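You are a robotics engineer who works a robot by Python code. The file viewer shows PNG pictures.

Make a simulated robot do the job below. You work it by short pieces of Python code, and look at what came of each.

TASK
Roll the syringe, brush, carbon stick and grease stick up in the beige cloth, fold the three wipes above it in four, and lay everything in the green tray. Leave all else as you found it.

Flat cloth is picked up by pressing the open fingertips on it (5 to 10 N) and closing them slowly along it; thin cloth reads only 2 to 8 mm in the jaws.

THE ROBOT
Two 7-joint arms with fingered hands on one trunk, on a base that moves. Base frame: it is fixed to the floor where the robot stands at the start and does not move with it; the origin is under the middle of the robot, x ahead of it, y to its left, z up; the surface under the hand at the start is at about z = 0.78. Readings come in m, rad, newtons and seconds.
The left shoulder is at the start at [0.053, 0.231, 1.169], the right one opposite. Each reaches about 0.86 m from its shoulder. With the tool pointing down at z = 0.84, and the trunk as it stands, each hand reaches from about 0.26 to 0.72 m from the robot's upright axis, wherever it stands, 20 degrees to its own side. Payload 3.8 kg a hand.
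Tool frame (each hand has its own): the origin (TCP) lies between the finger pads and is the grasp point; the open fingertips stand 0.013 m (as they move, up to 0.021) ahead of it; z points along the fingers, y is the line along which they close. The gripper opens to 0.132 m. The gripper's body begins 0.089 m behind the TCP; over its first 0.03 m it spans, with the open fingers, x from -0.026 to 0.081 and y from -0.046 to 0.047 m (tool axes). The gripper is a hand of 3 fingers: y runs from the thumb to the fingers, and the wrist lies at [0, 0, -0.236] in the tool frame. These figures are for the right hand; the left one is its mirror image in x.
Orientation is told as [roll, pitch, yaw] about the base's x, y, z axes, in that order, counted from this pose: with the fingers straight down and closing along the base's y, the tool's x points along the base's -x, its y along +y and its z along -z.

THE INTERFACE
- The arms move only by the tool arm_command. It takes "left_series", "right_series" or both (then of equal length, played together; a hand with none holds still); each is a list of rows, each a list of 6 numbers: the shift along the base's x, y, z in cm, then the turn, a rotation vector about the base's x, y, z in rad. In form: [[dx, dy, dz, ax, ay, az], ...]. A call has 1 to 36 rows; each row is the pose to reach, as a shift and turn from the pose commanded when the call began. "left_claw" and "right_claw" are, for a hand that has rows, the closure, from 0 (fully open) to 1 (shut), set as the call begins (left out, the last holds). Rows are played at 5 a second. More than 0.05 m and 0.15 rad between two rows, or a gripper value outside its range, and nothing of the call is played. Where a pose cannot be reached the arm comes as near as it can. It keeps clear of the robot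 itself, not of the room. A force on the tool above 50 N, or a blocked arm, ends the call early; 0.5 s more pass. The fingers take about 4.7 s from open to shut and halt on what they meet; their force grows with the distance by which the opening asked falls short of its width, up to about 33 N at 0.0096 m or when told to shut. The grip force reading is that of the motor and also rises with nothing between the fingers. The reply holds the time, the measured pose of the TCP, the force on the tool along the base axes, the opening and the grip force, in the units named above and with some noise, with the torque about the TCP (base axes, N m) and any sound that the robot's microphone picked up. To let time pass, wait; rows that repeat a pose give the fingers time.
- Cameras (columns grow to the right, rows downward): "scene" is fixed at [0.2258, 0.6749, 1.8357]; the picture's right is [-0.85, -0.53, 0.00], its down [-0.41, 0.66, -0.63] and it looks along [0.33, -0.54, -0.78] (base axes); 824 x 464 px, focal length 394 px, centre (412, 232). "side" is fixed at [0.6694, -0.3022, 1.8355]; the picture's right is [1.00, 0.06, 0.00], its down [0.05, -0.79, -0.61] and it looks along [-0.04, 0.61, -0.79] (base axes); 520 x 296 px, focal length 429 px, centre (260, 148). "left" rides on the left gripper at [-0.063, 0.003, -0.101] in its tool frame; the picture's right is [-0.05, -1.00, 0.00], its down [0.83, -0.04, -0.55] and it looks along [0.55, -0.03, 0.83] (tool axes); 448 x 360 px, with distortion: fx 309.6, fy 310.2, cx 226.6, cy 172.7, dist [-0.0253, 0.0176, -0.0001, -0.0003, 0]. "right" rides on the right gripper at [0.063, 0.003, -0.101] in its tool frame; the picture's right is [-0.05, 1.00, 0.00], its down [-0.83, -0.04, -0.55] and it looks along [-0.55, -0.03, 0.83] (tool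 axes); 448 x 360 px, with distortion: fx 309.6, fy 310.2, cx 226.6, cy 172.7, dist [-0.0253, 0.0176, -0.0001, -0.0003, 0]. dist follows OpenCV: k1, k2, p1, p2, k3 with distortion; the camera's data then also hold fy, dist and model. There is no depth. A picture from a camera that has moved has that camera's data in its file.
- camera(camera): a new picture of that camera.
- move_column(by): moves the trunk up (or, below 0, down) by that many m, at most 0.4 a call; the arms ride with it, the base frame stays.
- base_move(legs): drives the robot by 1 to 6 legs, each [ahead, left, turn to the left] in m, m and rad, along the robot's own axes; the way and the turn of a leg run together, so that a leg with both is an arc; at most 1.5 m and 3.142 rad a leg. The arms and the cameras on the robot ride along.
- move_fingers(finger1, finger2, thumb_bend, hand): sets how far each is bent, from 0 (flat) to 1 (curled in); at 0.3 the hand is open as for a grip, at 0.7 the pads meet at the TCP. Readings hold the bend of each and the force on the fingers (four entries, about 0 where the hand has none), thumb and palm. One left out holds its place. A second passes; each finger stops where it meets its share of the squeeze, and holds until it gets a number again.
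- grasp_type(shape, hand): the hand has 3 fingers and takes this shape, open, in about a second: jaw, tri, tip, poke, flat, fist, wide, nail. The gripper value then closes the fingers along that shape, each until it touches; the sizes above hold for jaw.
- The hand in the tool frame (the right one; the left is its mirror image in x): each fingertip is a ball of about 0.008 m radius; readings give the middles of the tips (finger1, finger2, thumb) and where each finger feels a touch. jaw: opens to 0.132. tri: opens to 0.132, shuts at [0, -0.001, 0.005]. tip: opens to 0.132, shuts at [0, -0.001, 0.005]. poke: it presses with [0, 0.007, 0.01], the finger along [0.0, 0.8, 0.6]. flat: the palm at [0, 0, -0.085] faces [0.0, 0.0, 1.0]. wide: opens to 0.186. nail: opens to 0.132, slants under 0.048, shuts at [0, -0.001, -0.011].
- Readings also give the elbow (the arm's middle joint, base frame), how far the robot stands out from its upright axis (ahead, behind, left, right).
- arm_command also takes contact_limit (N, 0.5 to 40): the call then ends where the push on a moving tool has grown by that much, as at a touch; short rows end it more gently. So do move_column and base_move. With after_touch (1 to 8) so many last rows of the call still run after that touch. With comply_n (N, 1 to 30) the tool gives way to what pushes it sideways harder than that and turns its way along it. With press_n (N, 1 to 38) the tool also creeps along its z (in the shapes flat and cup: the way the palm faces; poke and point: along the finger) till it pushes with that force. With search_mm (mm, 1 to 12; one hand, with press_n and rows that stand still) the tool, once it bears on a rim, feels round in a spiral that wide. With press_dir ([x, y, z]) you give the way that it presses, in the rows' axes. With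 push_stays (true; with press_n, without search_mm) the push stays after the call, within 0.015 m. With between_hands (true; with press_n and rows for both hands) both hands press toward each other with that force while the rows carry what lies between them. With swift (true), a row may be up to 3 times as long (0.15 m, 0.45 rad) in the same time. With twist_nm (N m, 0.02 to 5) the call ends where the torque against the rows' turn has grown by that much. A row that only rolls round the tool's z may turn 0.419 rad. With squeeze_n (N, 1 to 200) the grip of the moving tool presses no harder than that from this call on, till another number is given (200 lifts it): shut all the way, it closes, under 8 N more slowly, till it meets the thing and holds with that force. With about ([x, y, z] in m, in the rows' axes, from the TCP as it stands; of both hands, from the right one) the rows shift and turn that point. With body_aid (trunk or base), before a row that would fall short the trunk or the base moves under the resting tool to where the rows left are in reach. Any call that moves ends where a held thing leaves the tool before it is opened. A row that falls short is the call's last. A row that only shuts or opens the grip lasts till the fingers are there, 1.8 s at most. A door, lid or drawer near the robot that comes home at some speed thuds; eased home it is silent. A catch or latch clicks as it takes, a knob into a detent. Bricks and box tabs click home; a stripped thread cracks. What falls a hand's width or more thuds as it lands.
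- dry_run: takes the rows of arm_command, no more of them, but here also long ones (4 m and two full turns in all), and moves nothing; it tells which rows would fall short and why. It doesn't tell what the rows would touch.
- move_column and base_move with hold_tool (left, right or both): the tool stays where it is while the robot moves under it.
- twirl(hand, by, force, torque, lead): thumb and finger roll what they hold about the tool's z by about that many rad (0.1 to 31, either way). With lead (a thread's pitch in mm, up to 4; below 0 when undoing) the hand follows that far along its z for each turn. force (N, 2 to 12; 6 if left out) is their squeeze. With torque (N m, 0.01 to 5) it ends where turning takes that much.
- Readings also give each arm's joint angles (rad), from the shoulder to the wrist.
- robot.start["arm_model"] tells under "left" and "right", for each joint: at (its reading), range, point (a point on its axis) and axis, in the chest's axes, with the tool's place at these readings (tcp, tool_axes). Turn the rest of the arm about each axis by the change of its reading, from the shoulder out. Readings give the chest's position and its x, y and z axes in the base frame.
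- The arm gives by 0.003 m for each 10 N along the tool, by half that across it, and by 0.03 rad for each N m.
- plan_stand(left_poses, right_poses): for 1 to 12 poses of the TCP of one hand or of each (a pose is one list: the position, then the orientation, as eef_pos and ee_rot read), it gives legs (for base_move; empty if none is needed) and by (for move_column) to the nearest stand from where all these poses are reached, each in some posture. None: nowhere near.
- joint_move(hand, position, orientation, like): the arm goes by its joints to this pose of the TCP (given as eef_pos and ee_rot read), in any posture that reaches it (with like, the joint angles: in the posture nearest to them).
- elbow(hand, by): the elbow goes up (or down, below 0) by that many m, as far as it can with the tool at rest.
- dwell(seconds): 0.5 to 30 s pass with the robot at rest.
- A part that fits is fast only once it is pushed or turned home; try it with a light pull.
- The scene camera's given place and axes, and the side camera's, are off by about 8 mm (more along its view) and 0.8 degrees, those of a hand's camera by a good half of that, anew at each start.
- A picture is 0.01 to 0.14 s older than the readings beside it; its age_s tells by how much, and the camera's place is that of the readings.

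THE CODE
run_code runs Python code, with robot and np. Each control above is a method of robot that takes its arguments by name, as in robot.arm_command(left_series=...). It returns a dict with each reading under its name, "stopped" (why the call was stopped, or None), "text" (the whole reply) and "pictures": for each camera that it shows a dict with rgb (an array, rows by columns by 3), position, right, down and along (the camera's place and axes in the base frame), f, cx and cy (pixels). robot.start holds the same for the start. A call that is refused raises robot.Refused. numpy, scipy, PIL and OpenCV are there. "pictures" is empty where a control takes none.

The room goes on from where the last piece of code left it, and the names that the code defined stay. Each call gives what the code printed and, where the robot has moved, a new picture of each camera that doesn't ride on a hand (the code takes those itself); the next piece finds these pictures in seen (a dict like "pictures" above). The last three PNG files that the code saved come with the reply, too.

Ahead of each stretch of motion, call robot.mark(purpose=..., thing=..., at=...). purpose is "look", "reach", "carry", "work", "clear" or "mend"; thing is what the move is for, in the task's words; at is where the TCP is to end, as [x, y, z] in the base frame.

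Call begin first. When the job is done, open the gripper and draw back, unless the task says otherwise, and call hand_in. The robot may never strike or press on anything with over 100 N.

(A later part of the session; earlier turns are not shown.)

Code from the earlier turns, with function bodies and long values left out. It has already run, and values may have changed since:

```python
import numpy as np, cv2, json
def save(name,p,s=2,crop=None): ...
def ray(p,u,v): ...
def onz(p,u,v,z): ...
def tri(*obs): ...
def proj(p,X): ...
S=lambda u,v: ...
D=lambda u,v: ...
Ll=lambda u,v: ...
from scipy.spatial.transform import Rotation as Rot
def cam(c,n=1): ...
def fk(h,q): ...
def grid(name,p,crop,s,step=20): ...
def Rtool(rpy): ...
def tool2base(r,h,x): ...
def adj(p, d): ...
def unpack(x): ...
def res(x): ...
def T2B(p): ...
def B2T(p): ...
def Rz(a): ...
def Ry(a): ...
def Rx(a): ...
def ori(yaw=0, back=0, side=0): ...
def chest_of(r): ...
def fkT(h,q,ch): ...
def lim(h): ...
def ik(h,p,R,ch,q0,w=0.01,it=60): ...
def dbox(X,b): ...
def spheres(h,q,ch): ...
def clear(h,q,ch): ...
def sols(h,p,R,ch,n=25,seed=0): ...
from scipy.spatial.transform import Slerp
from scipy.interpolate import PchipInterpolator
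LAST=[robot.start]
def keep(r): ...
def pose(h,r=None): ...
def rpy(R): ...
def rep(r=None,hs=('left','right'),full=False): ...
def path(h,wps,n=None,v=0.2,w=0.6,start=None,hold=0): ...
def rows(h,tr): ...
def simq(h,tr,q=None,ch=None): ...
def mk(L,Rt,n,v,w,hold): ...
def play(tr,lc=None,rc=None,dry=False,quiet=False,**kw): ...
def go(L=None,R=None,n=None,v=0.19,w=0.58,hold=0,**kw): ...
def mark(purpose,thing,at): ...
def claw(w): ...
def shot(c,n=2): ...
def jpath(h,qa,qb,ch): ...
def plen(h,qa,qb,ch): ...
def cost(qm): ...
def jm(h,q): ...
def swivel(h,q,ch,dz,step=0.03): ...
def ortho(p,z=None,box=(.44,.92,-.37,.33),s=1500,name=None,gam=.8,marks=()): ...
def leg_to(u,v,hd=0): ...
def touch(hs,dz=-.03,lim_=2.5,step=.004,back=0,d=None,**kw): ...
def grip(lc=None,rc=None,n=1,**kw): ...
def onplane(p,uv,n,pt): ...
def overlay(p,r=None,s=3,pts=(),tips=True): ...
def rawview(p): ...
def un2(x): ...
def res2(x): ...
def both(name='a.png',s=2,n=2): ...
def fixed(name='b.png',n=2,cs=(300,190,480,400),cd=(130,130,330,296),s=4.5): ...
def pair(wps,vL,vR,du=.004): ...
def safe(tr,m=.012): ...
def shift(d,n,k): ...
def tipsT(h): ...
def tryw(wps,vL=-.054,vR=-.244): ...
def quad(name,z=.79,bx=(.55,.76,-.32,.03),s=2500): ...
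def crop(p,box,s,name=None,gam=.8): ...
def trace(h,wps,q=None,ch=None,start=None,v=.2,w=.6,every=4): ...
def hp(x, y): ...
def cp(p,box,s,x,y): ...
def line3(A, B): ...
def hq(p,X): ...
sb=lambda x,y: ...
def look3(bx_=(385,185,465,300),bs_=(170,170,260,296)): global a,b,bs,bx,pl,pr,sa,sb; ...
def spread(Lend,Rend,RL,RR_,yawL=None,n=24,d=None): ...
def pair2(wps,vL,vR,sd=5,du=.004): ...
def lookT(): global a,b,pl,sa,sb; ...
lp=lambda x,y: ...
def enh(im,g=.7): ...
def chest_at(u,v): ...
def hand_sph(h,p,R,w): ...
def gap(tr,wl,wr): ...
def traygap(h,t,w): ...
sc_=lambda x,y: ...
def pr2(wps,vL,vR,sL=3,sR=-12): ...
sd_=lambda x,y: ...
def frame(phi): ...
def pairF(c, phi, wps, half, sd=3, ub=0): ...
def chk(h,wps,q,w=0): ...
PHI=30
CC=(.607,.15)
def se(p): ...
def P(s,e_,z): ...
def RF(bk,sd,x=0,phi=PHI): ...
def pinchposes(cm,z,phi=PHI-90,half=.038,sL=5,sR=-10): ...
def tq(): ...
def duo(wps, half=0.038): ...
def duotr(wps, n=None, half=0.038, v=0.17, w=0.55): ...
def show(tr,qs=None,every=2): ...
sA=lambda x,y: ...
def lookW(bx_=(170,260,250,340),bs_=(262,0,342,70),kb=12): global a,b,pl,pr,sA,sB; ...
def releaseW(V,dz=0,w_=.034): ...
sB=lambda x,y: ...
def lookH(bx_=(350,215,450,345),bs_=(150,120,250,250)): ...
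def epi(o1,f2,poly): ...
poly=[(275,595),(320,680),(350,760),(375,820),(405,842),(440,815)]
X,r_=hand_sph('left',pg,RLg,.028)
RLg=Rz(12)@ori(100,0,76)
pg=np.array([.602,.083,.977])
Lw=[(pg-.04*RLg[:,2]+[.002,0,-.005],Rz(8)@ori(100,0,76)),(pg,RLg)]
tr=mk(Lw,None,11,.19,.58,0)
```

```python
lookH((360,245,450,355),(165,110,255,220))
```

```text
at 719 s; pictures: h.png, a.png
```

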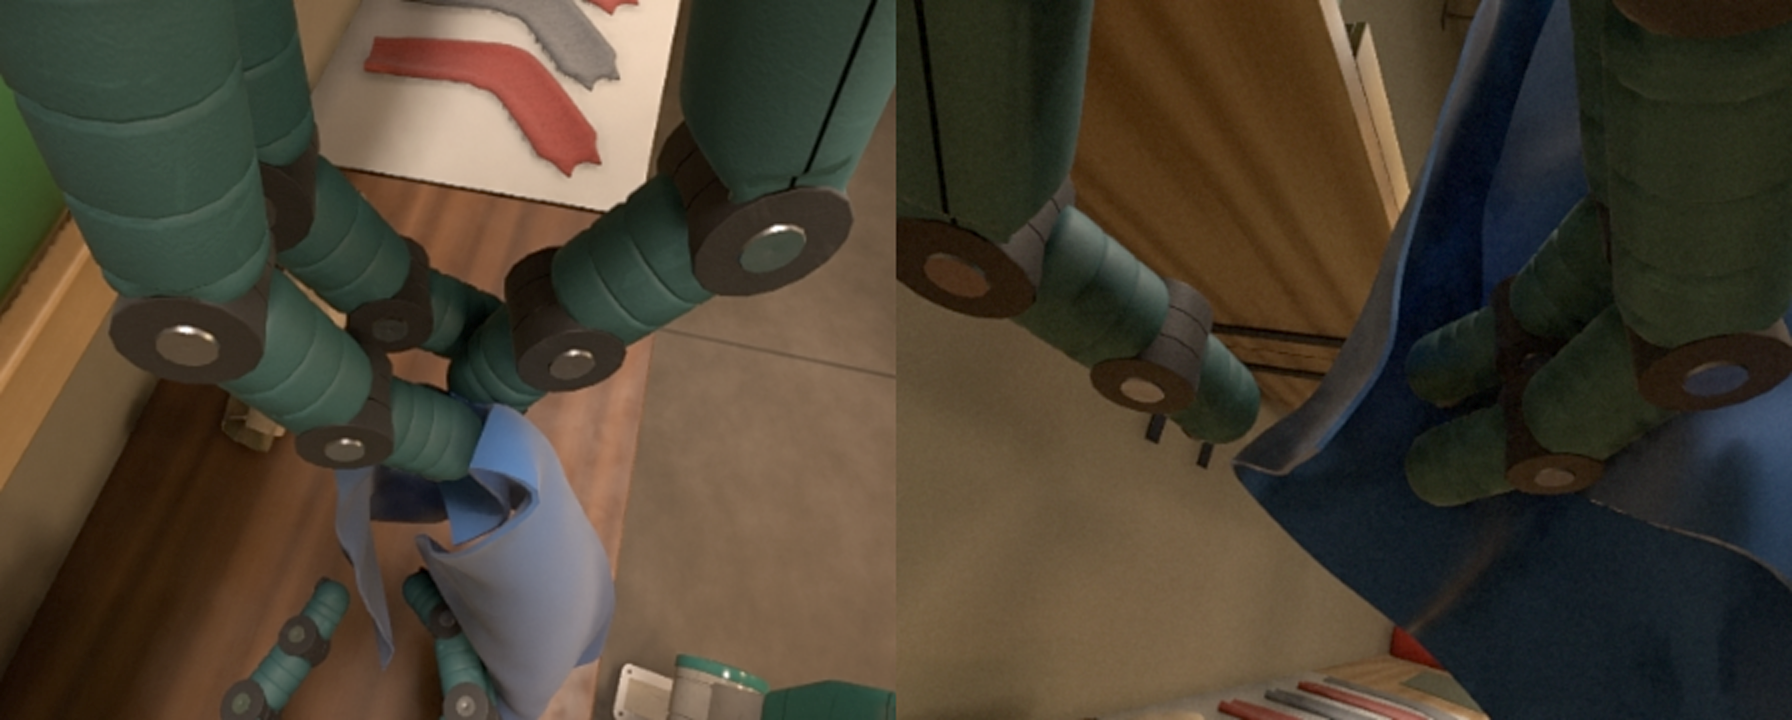

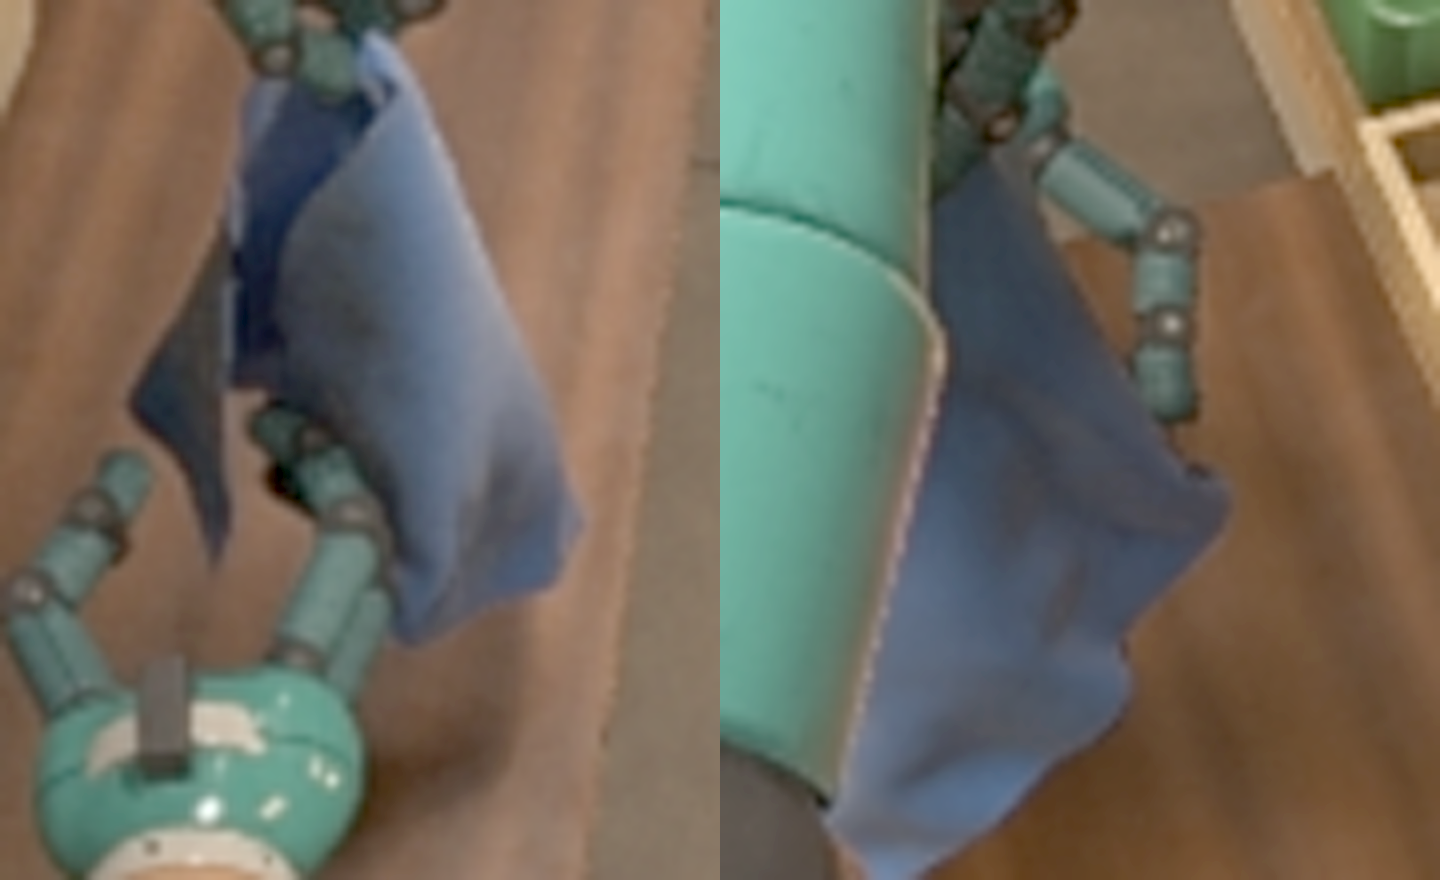

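```python
X=tri(hp(386,668),hp(1285,472));pL,RL_=pose('left');print(X,(RL_.T@(X[0]-pL)).round(3))
grip(lc=1,n=7,squeeze_n=20)
lookH((360,245,450,355),(165,110,255,220))
```

```text
(array([0.5957, 0.1073, 0.9551]), [0.0028434225635034327, 0.002843422563503433]) [-0.028 -0.003 -0.019]
t 722.7 stopped None 
  left [0.6024 0.0831 0.9776] z [ 0.2  -0.95 -0.24] y [-0.95 -0.25  0.17] F [-0.3  0.4  0.4] w 0.0 gf 20.4 ff [0.1, 0.0, 0.0, 0.0, 0.2, 0.0] 
     q [ 1.84  1.08 -1.85  2.31  2.23  0.37 -2.19] elb [0.55 0.57 1.18] (0.088, 'shelf')
  >> left joints allow a turn about the tool's z of: [1.222, -5.934]
at 723 s; pictures: scene, side, h.png, a.png
```

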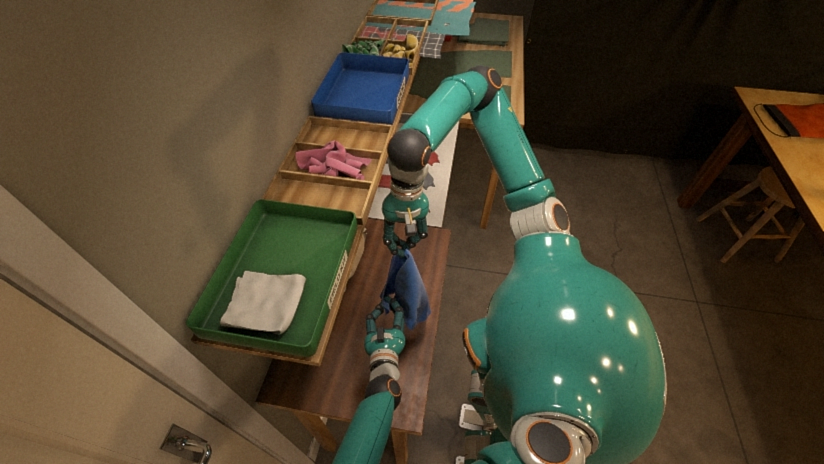

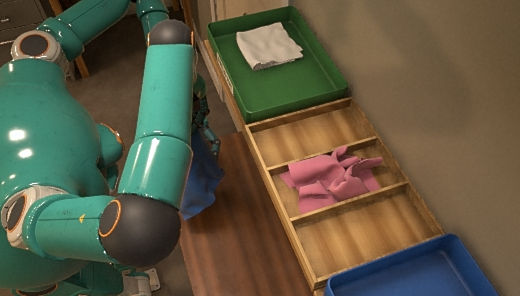

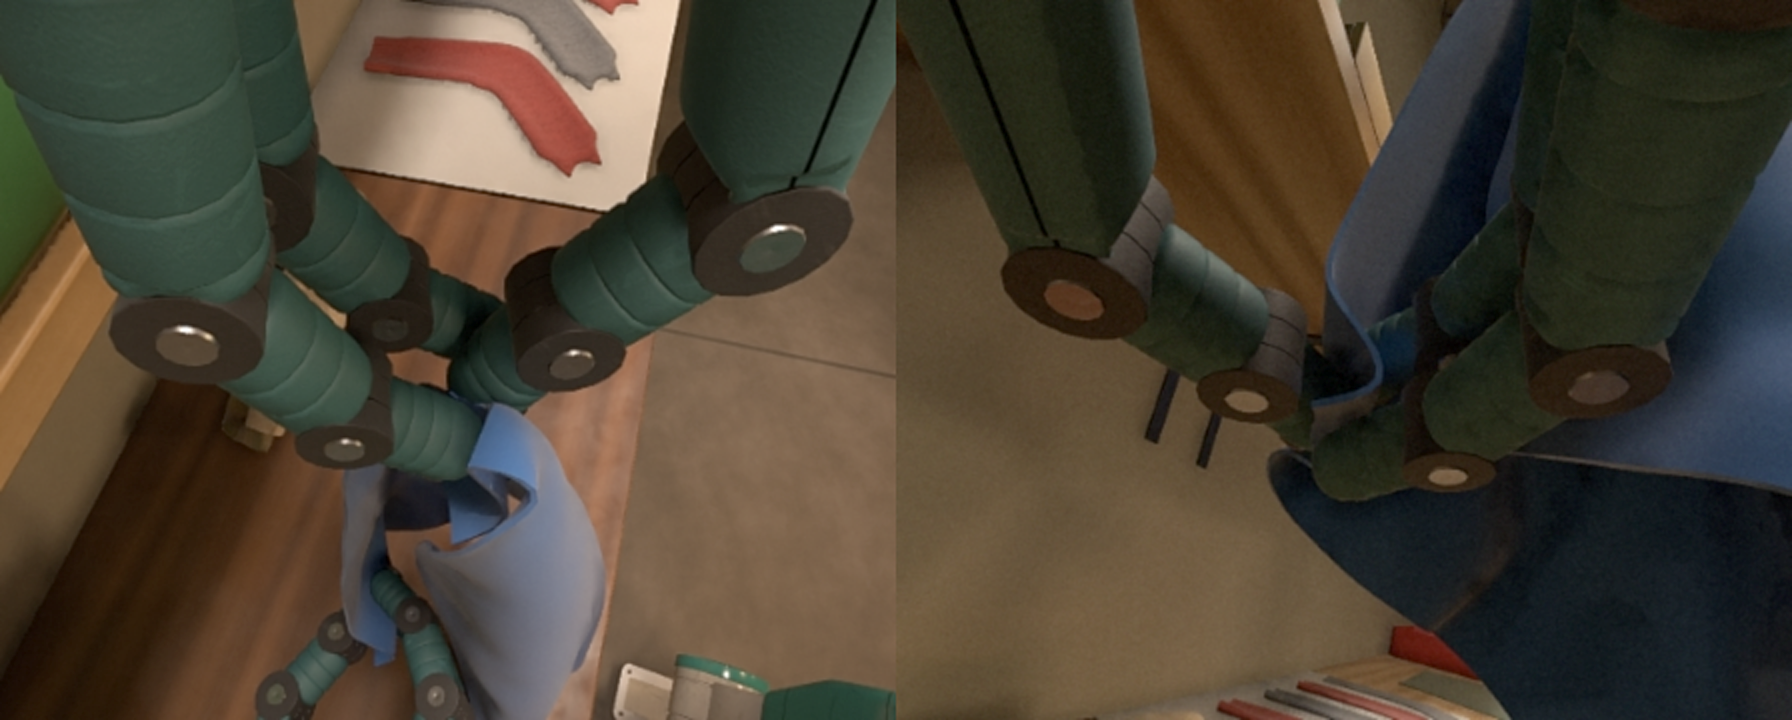

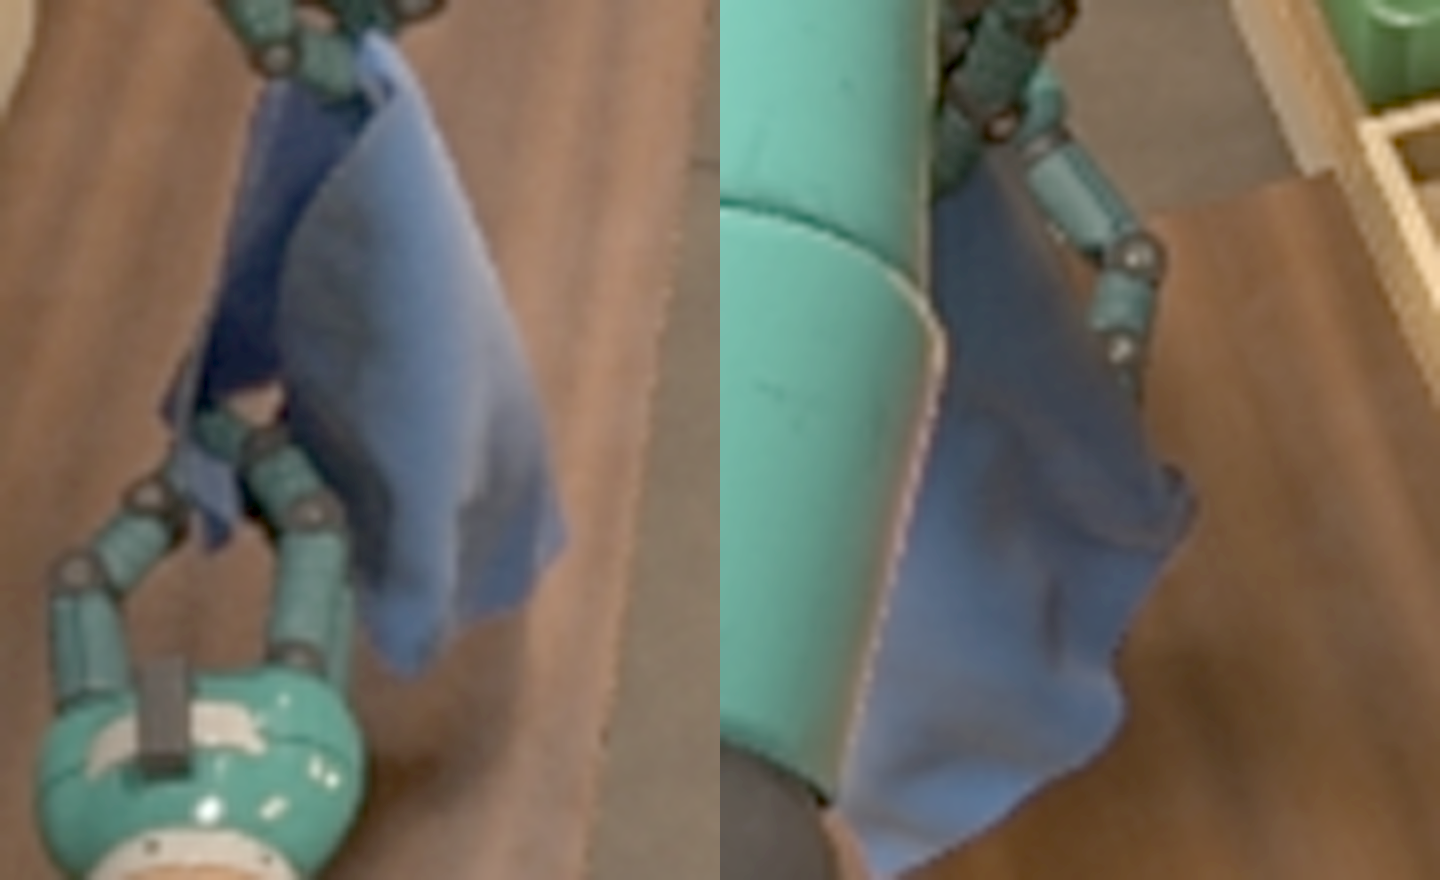

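```python
def spread2(Lend,Rend,Rmid=None,Lmid=None,n=30,slack=.02,lift=.02):
    # like spread, with mid orientations so that a wrist turns the long way round
    (pL,R0L),(pR,R0R)=pose('left'),pose('right');d0=pR-pL;d1=Rend[0]-Lend[0];a_=.18;tt=np.arange(1,n+1)/n;vm=1/(1-a_)
    f=np.clip(np.where(tt<a_,vm*tt**2/(2*a_),np.where(tt>1-a_,1-vm*(1-tt)**2/(2*a_),vm*(tt-a_/2))),0,1)
    def sl(Rs): return Slerp(np.linspace(0,1,len(Rs)),Rot.from_matrix(Rs))(f).as_matrix()
    SL=sl([R0L]+(Lmid or [])+[Lend[1]]);SR=sl([R0R]+(Rmid or [])+[Rend[1]]);tl=[];tr_=[]
    for i,s in enumerate(f):
        dd=(1-s)*d0+s*d1;L=(1-s)*np.linalg.norm(d0)+s*np.linalg.norm(d1)-slack*np.sin(np.pi*s)
        dd*=L/np.linalg.norm(dd);m=(1-s)*(pL+pR)/2+s*(Lend[0]+Rend[0])/2+[0,0,lift*np.sin(np.pi*s)]
        tl.append((m-dd/2,SL[i]));tr_.append((m+dd/2,SR[i]))
    return dict(left=tl,right=tr_)
def maxturn(tr):
    return max((Rot.from_matrix(t[i+1][1]@t[i][1].T)).magnitude() for t in tr.values() for i in range(len(t)-1))
Lw,Rw=pairF(CC,PHI,[(-.07,1.06,12,14)],.094,sd=3)
Rend=Rw[0];Rm=[Slerp([0,1],Rot.from_matrix([ori(y,2,-8),Rend[1]@Rz(120-y)]))(t).as_matrix() for y,t in((-7,1/3),(57,2/3))]
tr=spread2(Lw[0],Rend,Rmid=Rm,n=30)
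print([int(np.degrees(np.arctan2(R[1,1],R[0,1]))-90)%360 for p,R in tr['right'][::3]],[R[:,2].round(2).tolist() for p,R in tr['right'][::6]])
print(gap(tr,0,0),traygap('left',tr['left'],0),traygap('right',tr['right'],0),maxturn(tr));show(tr,every=4)
```

```text
[291, 302, 324, 347, 10, 32, 55, 78, 103, 119] [[0.04, 0.14, -0.99], [0.1, 0.12, -0.99], [0.18, 0.13, -0.97], [0.27, 0.14, -0.95], [0.36, 0.13, -0.92]]
(np.float64(0.091), 29) 0.086 0.029 0.13856400956640658
left 0 [0.602 0.084 0.978] [ 1.85  1.08 -1.86  2.31  2.24  0.37 -2.2 ] [0.55 0.57 1.18] (0.087, 'shelf') 0.0
left 4 [0.593 0.095 0.986] [ 2.09  1.09 -2.02  2.39  2.47  0.39 -2.29] [0.54 0.56 1.24] (0.081, 'shelf') 0.0
left 8 [0.576 0.117 1.003] [ 2.51  1.06 -2.26  2.49  2.8   0.35 -2.34] [0.51 0.52 1.34] (0.083, 'shelf') 0.0
left 9 [0.572 0.123 1.007] [ 2.61  1.03 -2.32  2.49  2.84  0.32 -2.31] [0.5  0.51 1.36] (0.08, 'shelf') 0.003
left 10 [0.567 0.129 1.011] [ 2.72  0.99 -2.38  2.49  2.84  0.27 -2.23] [0.48 0.5  1.38] (0.078, 'shelf') 0.0058
left 11 [0.562 0.135 1.015] [ 2.82  0.96 -2.43  2.49  2.84  0.22 -2.16] [0.47 0.48 1.4 ] (0.078, 'shelf') 0.0077
left 12 [0.558 0.14  1.019] [ 2.91  0.92 -2.47  2.49  2.84  0.17 -2.09] [0.45 0.47 1.42] (0.079, 'shelf') 0.0088
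left 13 [0.553 0.146 1.024] [ 2.95  0.91 -2.49  2.49  2.84  0.14 -2.07] [0.44 0.47 1.43] (0.081, 'shelf') 0.0122
left 14 [0.548 0.151 1.028] [ 2.95  0.9  -2.5   2.49  2.84  0.11 -2.08] [0.44 0.47 1.43] (0.083, 'shelf') 0.0244
left 15 [0.543 0.156 1.032] [ 2.95  0.9  -2.51  2.49  2.84  0.09 -2.08] [0.44 0.46 1.43] (0.085, 'shelf') 0.038
left 16 [0.538 0.161 1.036] [ 2.95  0.89 -2.52  2.49  2.84  0.07 -2.08] [0.44 0.46 1.43] (0.088, 'shelf') 0.0519
left 17 [0.534 0.166 1.04 ] [ 2.95  0.87 -2.53  2.49  2.84  0.06 -2.08] [0.44 0.46 1.43] (0.09, 'shelf') 0.0656
left 18 [0.529 0.17  1.043] [ 2.95  0.86 -2.54  2.49  2.84  0.04 -2.07] [0.44 0.45 1.43] (0.092, 'shelf') 0.0789
left 19 [0.525 0.174 1.046] [ 2.95  0.84 -2.54  2.49  2.84  0.03 -2.06] [0.44 0.45 1.43] (0.095, 'shelf') 0.092
left 20 [0.521 0.178 1.049] [ 2.95  0.81 -2.55  2.49  2.84  0.02 -2.04] [0.45 0.44 1.43] (0.098, 'shelf') 0.1046
left 21 [0.517 0.181 1.052] [ 2.95  0.78 -2.55  2.49  2.84  0.   -2.02] [0.45 0.43 1.43] (0.101, 'shelf') 0.1167
left 22 [0.513 0.185 1.054] [ 2.95  0.75 -2.55  2.49  2.84 -0.01 -2.  ] [0.45 0.42 1.44] (0.104, 'shelf') 0.1284
left 23 [0.51  0.188 1.056] [ 2.95  0.72 -2.55  2.49  2.84 -0.03 -1.98] [0.45 0.41 1.44] (0.108, 'shelf') 0.1396
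left 24 [0.507 0.19  1.058] [ 2.95  0.73 -2.55  2.49  2.84 -0.06 -2.  ] [0.45 0.41 1.44] (0.109, 'shelf') 0.1502
left 25 [0.504 0.193 1.059] [ 2.95  0.69 -2.55  2.49  2.84 -0.06 -1.97] [0.45 0.4  1.44] (0.112, 'shelf') 0.159
left 26 [0.502 0.194 1.059] [ 2.95  0.67 -2.55  2.49  2.84 -0.07 -1.96] [0.45 0.39 1.44] (0.114, 'shelf') 0.1654
left 28 [0.5   0.196 1.06 ] [ 2.95  0.86 -1.9   2.34  2.21 -1.04 -0.91] [0.43 0.44 1.44] (0.135, 'shelf') 0.0
left worst (0.078, 'shelf')
right 0 [0.562 0.045 1.17 ] [ 2.64  1.27 -1.58  2.02  2.34 -1.49  0.91] [ 0.45 -0.26  1.36] (0.078, 'tray') 0.0
right 4 [0.564 0.042 1.17 ] [ 2.6   1.28 -1.53  2.04  2.3  -1.51  0.64] [ 0.45 -0.27  1.36] (0.079, 'tray') 0.0002
right 8 [0.57  0.037 1.166] [ 2.54  1.31 -1.44  2.08  2.22 -1.52  0.15] [ 0.45 -0.28  1.35] (0.078, 'tray') 0.0
right 12 [0.577 0.03  1.155] [ 2.46  1.33 -1.37  2.14  2.14 -1.52 -0.36] [ 0.46 -0.28  1.33] (0.072, 'tray') 0.0
right 16 [0.584 0.026 1.134] [ 2.37  1.35 -1.31  2.22  2.03 -1.48 -0.86] [ 0.46 -0.29  1.32] (0.065, 'tray') 0.0
right 20 [0.59  0.026 1.106] [ 2.29  1.36 -1.28  2.31  1.91 -1.44 -1.34] [ 0.47 -0.3   1.3 ] (0.058, 'shelf') 0.0
right 24 [0.593 0.03  1.077] [ 2.21  1.35 -1.28  2.4   1.77 -1.39 -1.78] [ 0.47 -0.3   1.29] (0.058, 'shelf') 0.0
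right 28 [0.593 0.033 1.061] [ 2.17  1.34 -1.28  2.45  1.68 -1.36 -2.03] [ 0.48 -0.3   1.28] (0.051, 'shelf') 0.0
right worst (0.05, 'shelf')
at 723 s; pictures: none, as the robot has not moved
```

```python
def sync(Lw,Rw,ts,n,a_=.15):
    tt=np.arange(1,n+1)/n;vm=1/(1-a_)
    f=np.clip(np.where(tt<a_,vm*tt**2/(2*a_),np.where(tt>1-a_,1-vm*(1-tt)**2/(2*a_),vm*(tt-a_/2))),0,1);s=np.r_[0,ts]/ts[-1];out={}
    for h,W in(('left',Lw),('right',Rw)):
        W=[pose(h)]+W;pp=PchipInterpolator(s,np.array([p for p,R in W],float))(f);rr=Slerp(s,Rot.from_matrix([R for p,R in W]))(f).as_matrix();out[h]=list(zip(pp,rr))
    return out
def dist(tr): return np.round([np.linalg.norm(l[0]-r_[0]) for l,r_ in zip(tr['left'],tr['right'])],3)
Le,Re=pairF(CC,PHI,[(-.07,1.06,12,14)],.094,sd=3)
Lw=[((.60,.125,1.0),Rz(3)@ori(98,0,60)),((.595,.165,1.035),ori(95,0,36)),((.58,.19,1.062),ori(97,2,14)),((.54,.197,1.066),Rz(17)@ori(90,7,5)),Le[0]]
Rw=[((.565,.035,1.155),ori(-25,2,-8)),((.572,.02,1.13),ori(18,4,-8)),((.58,.01,1.095),ori(58,8,-8)),((.588,.018,1.07),ori(92,16,-6)),Re[0]]
tr=sync(Lw,Rw,[1,2,3,3.9,4.7],32);print(dist(tr))
print(gap(tr,0,0),traygap('left',tr['left'],0),traygap('right',tr['right'],0),maxturn(tr));show(tr,every=4);print(robot.dry_run(**{h+'_series':rows(h,t) for h,t in tr.items()})['text'])
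```

```text
[0.2   0.199 0.197 0.195 0.192 0.189 0.186 0.183 0.181 0.178 0.176 0.175 0.175 0.175 0.175 0.176 0.178 0.18  0.182 0.183 0.184 0.184 0.184 0.185 0.185 0.186
 0.186 0.187 0.187 0.188 0.188 0.188]
(np.float64(0.091), 31) 0.016 0.032 0.13469555999780738
left 0 [0.602 0.084 0.978] [ 1.85  1.09 -1.85  2.31  2.23  0.36 -2.19] [0.55 0.57 1.18] (0.087, 'shelf') 0.0
left 4 [0.602 0.102 0.986] [ 1.93  1.17 -1.84  2.3   2.23  0.14 -2.15] [0.53 0.58 1.21] (0.064, 'shelf') 0.0
left 8 [0.6   0.131 1.004] [ 2.09  1.25 -1.81  2.27  2.25 -0.21 -2.09] [0.51 0.59 1.25] (0.025, 'shelf') 0.0
left 12 [0.596 0.159 1.029] [ 2.37  1.24 -1.89  2.22  2.25 -0.54 -1.96] [0.49 0.57 1.31] (0.017, 'shelf') 0.0
left 16 [0.589 0.18  1.052] [ 2.58  1.16 -1.92  2.17  2.26 -0.81 -1.81] [0.48 0.55 1.35] (0.025, 'shelf') 0.0
left 20 [0.573 0.192 1.064] [ 2.73  1.05 -1.96  2.16  2.25 -0.97 -1.64] [0.47 0.51 1.39] (0.046, 'shelf') 0.0
left 24 [0.54  0.197 1.066] [ 2.89  0.95 -1.99  2.25  2.24 -1.   -1.35] [0.44 0.47 1.43] (0.088, 'shelf') 0.0
left 28 [0.508 0.197 1.062] [ 2.95  0.88 -1.93  2.32  2.22 -1.03 -1.  ] [0.43 0.45 1.44] (0.125, 'shelf') 0.0
left worst (0.017, 'shelf')
right 0 [0.562 0.045 1.17 ] [ 2.63  1.27 -1.58  2.02  2.34 -1.49  0.91] [ 0.45 -0.26  1.36] (0.078, 'tray') 0.0
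right 4 [0.563 0.041 1.164] [ 2.58  1.29 -1.52  2.04  2.31 -1.51  0.59] [ 0.45 -0.27  1.35] (0.075, 'tray') 0.0001
right 8 [0.566 0.033 1.152] [ 2.48  1.31 -1.44  2.07  2.27 -1.53  0.08] [ 0.46 -0.28  1.34] (0.067, 'tray') 0.0001
right 12 [0.571 0.022 1.135] [ 2.39  1.34 -1.37  2.12  2.2  -1.52 -0.43] [ 0.46 -0.29  1.32] (0.06, 'tray') 0.0002
right 16 [0.576 0.013 1.112] [ 2.3   1.37 -1.32  2.19  2.11 -1.5  -0.89] [ 0.46 -0.3   1.3 ] (0.054, 'shelf') 0.0
right 20 [0.582 0.011 1.088] [ 2.22  1.38 -1.29  2.27  1.99 -1.46 -1.31] [ 0.47 -0.31  1.29] (0.049, 'shelf') 0.0
right 24 [0.588 0.018 1.07 ] [ 2.19  1.35 -1.28  2.36  1.84 -1.43 -1.65] [ 0.48 -0.3   1.29] (0.054, 'shelf') 0.0
right 28 [0.592 0.03  1.061] [ 2.16  1.34 -1.26  2.44  1.71 -1.39 -1.95] [ 0.48 -0.3   1.28] (0.055, 'shelf') 0.0002
right worst (0.049, 'shelf')
right hand would fall short: row 28, 29, 30, 31, 32 (row 28: joint 1, 7 at its end (1 is at the shoulder); short by 0.002 m and 1.047 rad; another posture of the arm reaches the last pose; with body_aid the robot looks for a place from which the rows are in reach)
left fingertips at the last pose, as now bent (base frame): [[0.372, 0.38, 1.053], [0.389, 0.364, 1.053], [0.386, 0.379, 1.055]]
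right fingertips at the last pose, as now bent (base frame): [[0.542, 0.254, 1.054], [0.527, 0.274, 1.058], [0.537, 0.268, 1.06]]
at 723 s; pictures: scene, side
```

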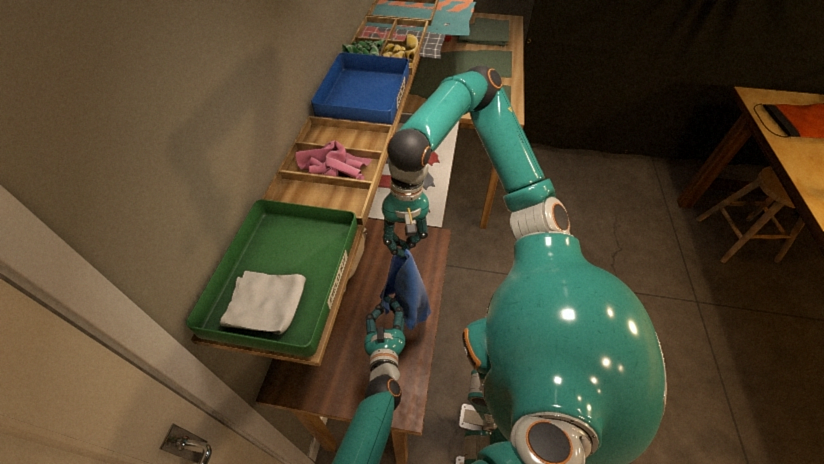

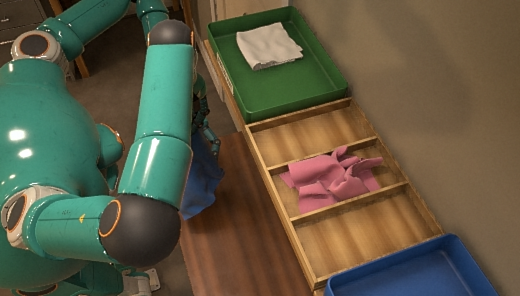

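```python
Lw=[((.595,.125,1.0),Rz(3)@ori(98,0,60)),((.586,.165,1.033),ori(95,0,35)),((.572,.196,1.06),ori(97,2,10))]
Rw=[((.565,.035,1.15),ori(-20,2,-8)),((.572,.018,1.115),ori(30,5,-8)),((.58,.01,1.072),ori(80,10,-7))]
tr=sync(Lw,Rw,[1,2,3],24);print(dist(tr))
print(gap(tr,0,0),traygap('left',tr['left'],0),traygap('right',tr['right'],0),maxturn(tr))
tx=robot.dry_run(**{h+'_series':rows(h,t) for h,t in tr.items()})['text'];print(tx[:200])
if safe(tr) and 'every row' in tx and maxturn(tr)<.149:
    mark('work','blue wipe',tr['right'][-1][0]);play(tr)
```

```text
[0.2   0.198 0.196 0.193 0.189 0.186 0.182 0.179 0.176 0.174 0.171 0.169 0.168 0.168 0.169 0.169 0.171 0.173 0.176 0.179 0.182 0.184 0.186 0.187]
(np.float64(0.121), 16) 0.025 0.036 0.12928903108991896
every row is in reach
left fingertips at the last pose, as now bent (base frame): [[0.441, 0.411, 1.052], [0.45, 0.389, 1.056], [0.454, 0.405, 1.055]]
right fingertips at the last pose, as now bent (b
  sim left 24 (array([ 2.76,  1.03, -2.  ,  2.14,  2.3 , -0.97, -1.72]), array([0.47, 0.5 , 1.4 ]), (0.026, 'shelf'), np.float64(0.0001))
  sim right 24 (array([ 2.18,  1.38, -1.28,  2.31,  1.95, -1.44, -1.53]), array([ 0.47, -0.31,  1.28]), (0.051, 'shelf'), np.float64(0.0002))
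t 728.0 stopped None 
  left [0.5721 0.1956 1.0594] z [ 0.04 -0.18 -0.98] y [-0.99 -0.13 -0.01] F [-0.1  0.2 -0.2] w 0.0 gf 19.7 ff [0.0, 0.1, 0.0, 0.0, 0.0, 0.1] 
     q [ 2.62  1.07 -1.85  2.15  2.2  -1.05 -1.64] elb [0.49 0.52 1.37] (0.043, 'shelf')
  right [0.5804 0.0102 1.0721] z [ 0.17  0.12 -0.98] y [-0.97  0.19 -0.15] F [ 0.5 -0.1 -0.4] w 0.0 gf 20.0 ff [0.0, 0.0, 0.0, 0.0, 0.0, 0.0] 
     q [ 2.16  1.38 -1.26  2.31  1.95 -1.45 -1.53] elb [ 0.47 -0.31  1.28] (0.051, 'shelf')
  >> left joints allow a turn about the tool's z of: [1.571, -4.887] | right joints allow a turn about the tool's z of: [4.538, -1.571]
at 728 s; pictures: scene, side
```

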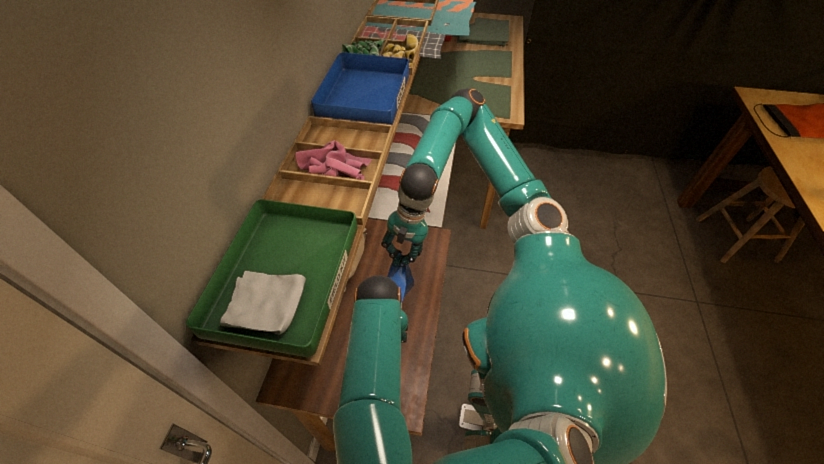

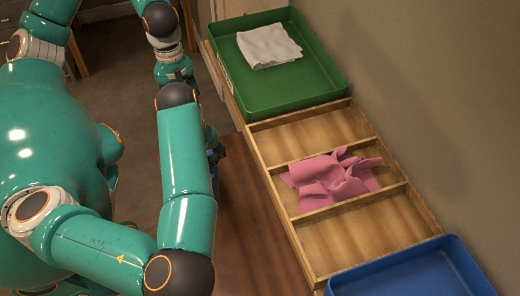

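```python
lookH((350,245,460,385),(150,110,260,250))
```

```text
at 728 s; pictures: h.png, a.png
```

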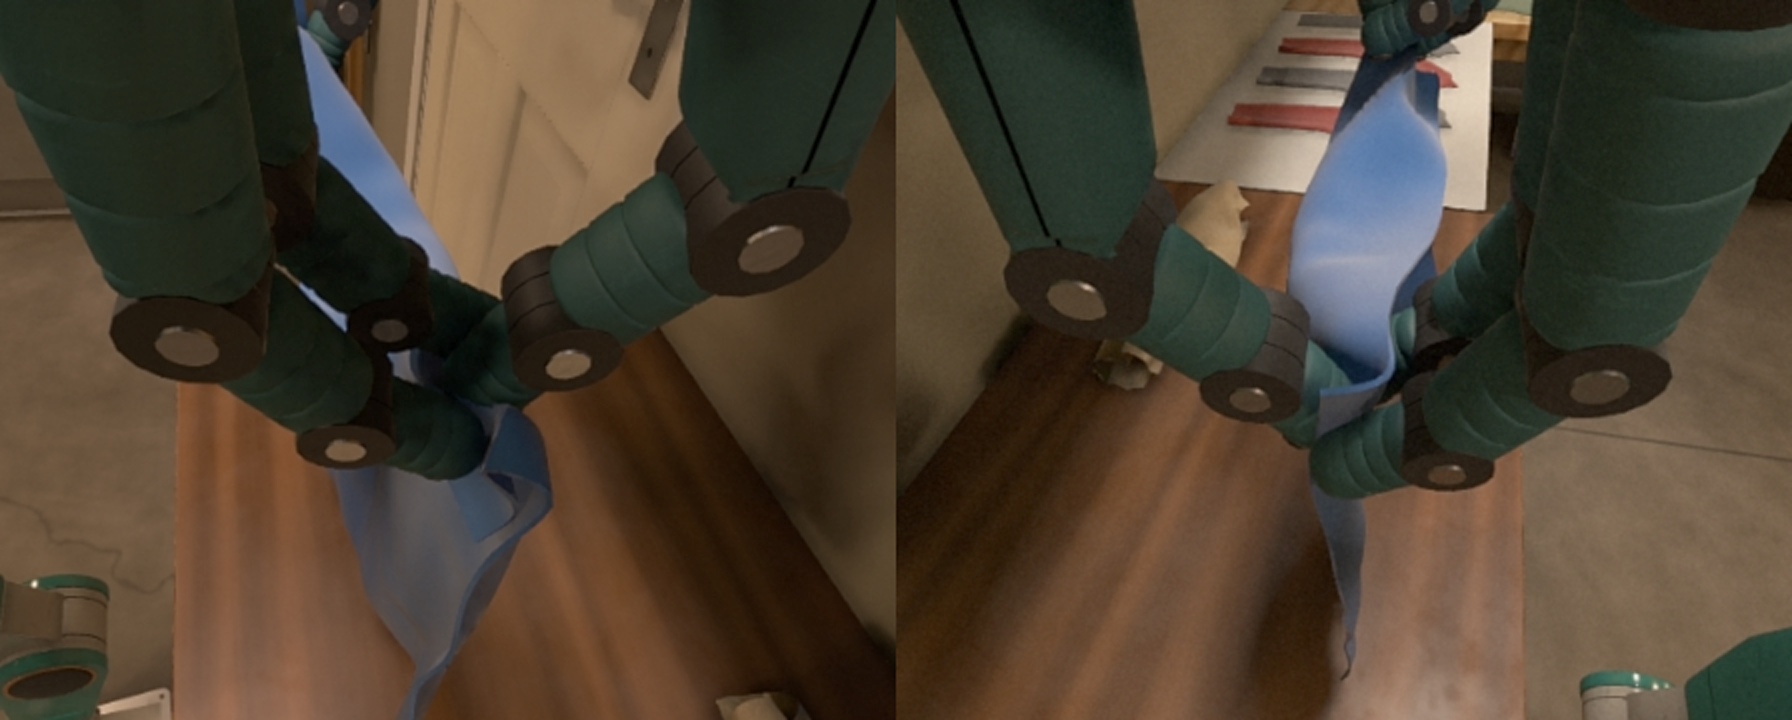

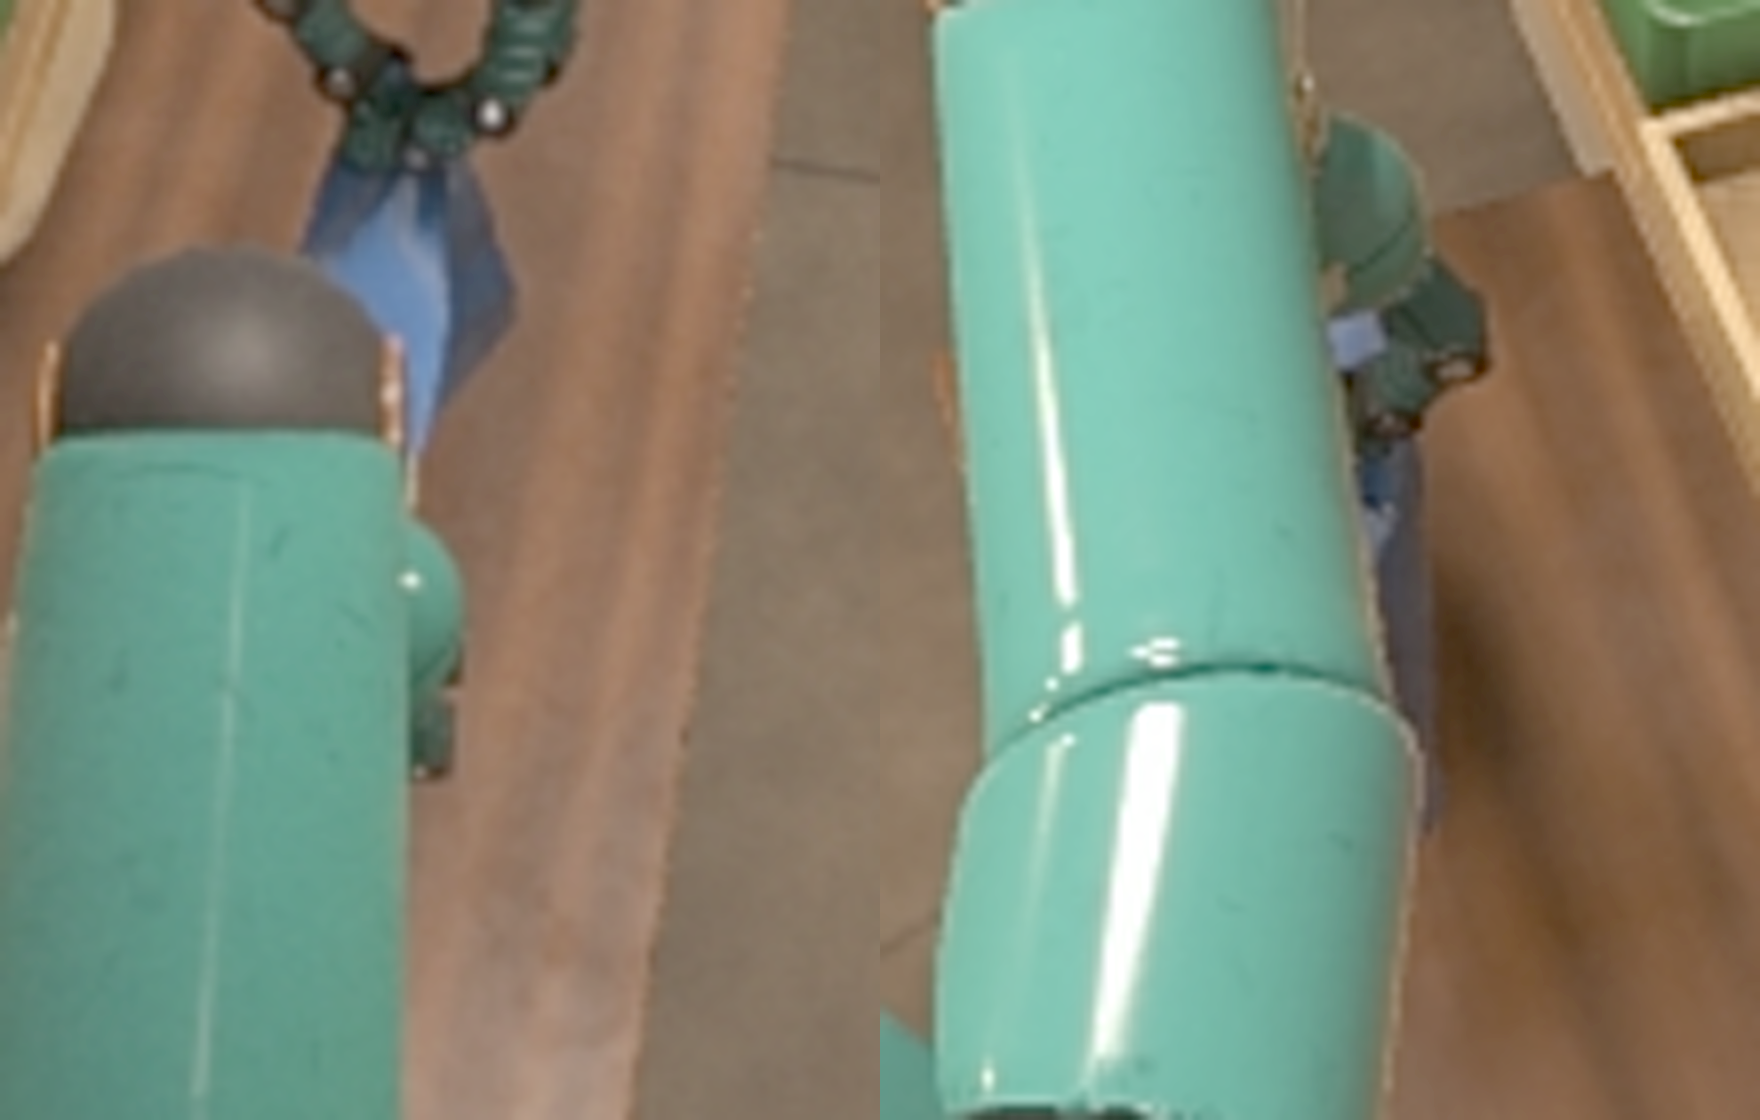

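```python
def slant(sl,half=.101,dzR=-.008):
    L=[];R=[]
    for s,z,bk,x in sl:
        L.append((P(s,half-.004,z),RF(bk,3)));R.append((P(s,-half-.004,z+dzR),RF(bk,-3,x)))
    return L,R
S1=[(-.072,1.055,12,14),(-.066,1.02,14,13),(-.028,.982,18,10),(.008,.943,22,9),(.045,.905,26,8)]
Lw,Rw=slant(S1)
Lw=[((.535,.2,1.064),Rz(18)@ori(90,7,5))]+Lw;Rw=[((.588,.012,1.062),ori(100,18,-6))]+Rw
tr=sync(Lw,Rw,[1,2,2.7,3.7,4.7,5.7],26);print(dist(tr),maxturn(tr),traygap('right',tr['right'],0))
ch=chest_of(LAST[0]);qn={h:np.array(LAST[0][h+'_joint angles']) for h in tr}
for dl,dr in((0,0),(-.1,-.08),(-.18,-.15)):
    qs={'left':swivel('left',qn['left'],ch,dl) if dl else qn['left'],'right':swivel('right',qn['right'],ch,dr) if dr else qn['right']}
    print(dl,dr,{h:q.round(2).tolist() for h,q in qs.items()});o=show(tr,qs,every=0);print({h:(q.round(2).tolist(),fkT(h,q,ch)[2][3].round(2).tolist()) for h,q in o.items()})
```

```text
[0.186 0.187 0.189 0.191 0.193 0.196 0.198 0.2   0.202 0.202 0.202 0.202 0.202 0.202 0.202 0.202 0.202 0.202 0.202 0.202 0.202 0.202 0.202 0.202 0.202 0.202] 0.09990627714227189 0.035
0 0 {'left': [2.62, 1.07, -1.85, 2.15, 2.2, -1.05, -1.64], 'right': [2.16, 1.38, -1.26, 2.31, 1.95, -1.45, -1.53]}
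left worst (0.046, 'shelf')
right worst (0.039, 'shelf')
{'left': ([2.71, 0.52, -2.33, 2.37, 1.35, -0.8, -0.35], [0.51, 0.35, 1.38]), 'right': ([1.35, 0.97, -1.01, 2.22, 0.89, -1.37, -2.17], [0.53, -0.27, 1.07])}
-0.1 -0.08 {'left': [2.14, 1.06, -1.25, 2.15, 1.97, -1.4, -1.43], 'right': [1.75, 1.22, -0.74, 2.29, 1.86, -1.74, -1.43]}
left worst (0.046, 'shelf')
right worst (0.039, 'shelf')
{'left': ([2.15, 0.82, -1.77, 2.39, 1.26, -1.44, -0.54], [0.58, 0.47, 1.25]), 'right': ([1.33, 0.97, -1.0, 2.22, 0.89, -1.38, -2.18], [0.53, -0.27, 1.06])}
-0.18 -0.15 {'left': [1.83, 0.91, -0.86, 2.14, 1.84, -1.7, -1.32], 'right': [1.57, 1.02, -0.47, 2.28, 1.79, -1.99, -1.36]}
left worst (0.046, 'shelf')
right worst (0.039, 'shelf')
{'left': ([1.82, 0.83, -1.44, 2.39, 1.19, -1.74, -0.65], [0.59, 0.5, 1.17]), 'right': ([1.18, 0.86, -0.8, 2.21, 0.84, -1.52, -2.3], [0.52, -0.26, 1.01])}
at 728 s; pictures: none, as the robot has not moved
```

```python
mark('work','blue wipe',Rw[-1][0])
rep(keep(robot.elbow(hand='left',by=-.16)),('left',))
tr=sync(Lw,Rw,[1,2,2.9,3.9,4.9,5.9],28)
if safe(tr): play(tr)
```

```text
t 730.3 stopped None 
  left [0.5718 0.1961 1.0592] z [ 0.04 -0.18 -0.98] y [-0.99 -0.13 -0.02] F [-0.6  0.1 -0.1] w 0.0 gf 20.6 ff [0.0, 0.0, 0.0, 0.0, 0.0, 0.1] 
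     q [ 1.91  0.97 -0.97  2.14  1.88 -1.61 -1.35] elb [0.57 0.53 1.22] (0.044, 'shelf')
  sim left 28 (array([ 1.91,  0.84, -1.53,  2.39,  1.21, -1.66, -0.62]), array([0.58, 0.49, 1.19]), (0.05, 'shelf'), np.float64(0.0002))
  sim right 28 (array([ 1.33,  0.96, -0.99,  2.22,  0.89, -1.38, -2.18]), array([ 0.53, -0.27,  1.06]), (0.039, 'shelf'), np.float64(0.0002))
t 736.6 stopped None 
  left [0.5977 0.2552 0.9058] z [ 0.4   0.18 -0.9 ] y [-0.77 -0.47 -0.43] F [ 0.8 -2.4  0.1] w 0.0 gf 20.4 ff [0.1, 0.1, 0.0, 0.0, 0.0, 0.0] 
     q [ 1.91  0.84 -1.52  2.38  1.22 -1.66 -0.63] elb [0.59 0.49 1.19] (0.069, 'shelf')
  right [0.6974 0.0835 0.8978] z [ 0.47  0.27 -0.84] y [-0.72 -0.43 -0.54] F [-0.5  2.9 -1.4] w 0.0 gf 20.1 ff [0.0, 0.1, 0.0, 0.0, 0.0, 0.1] 
     q [ 1.71  1.08 -1.45  2.23  0.95 -1.1  -1.96] elb [ 0.54 -0.27  1.16] (0.039, 'shelf')
  >> left joints allow a turn about the tool's z of: [2.443, -3.665] | right joints allow a turn about the tool's z of: [5.934, -2.094]
at 737 s; pictures: scene, side
```

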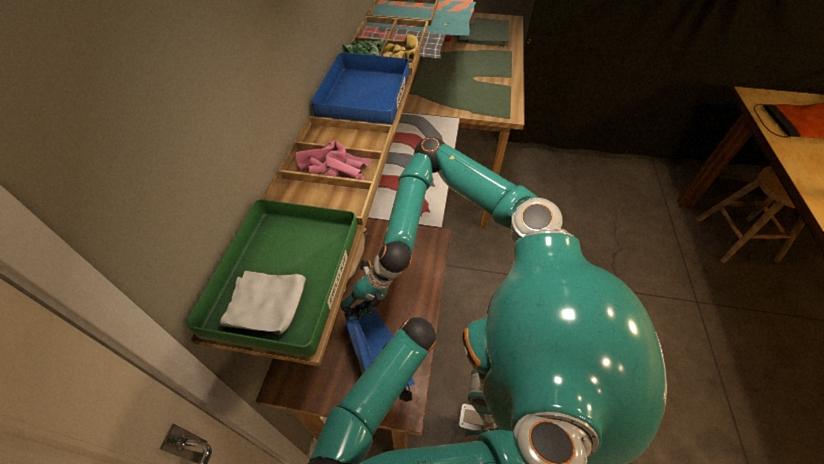

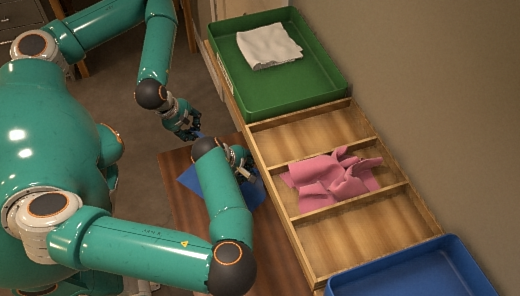

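```python
lookH((335,270,445,410),(150,120,280,260))
```

```text
at 737 s; pictures: h.png, a.png
```

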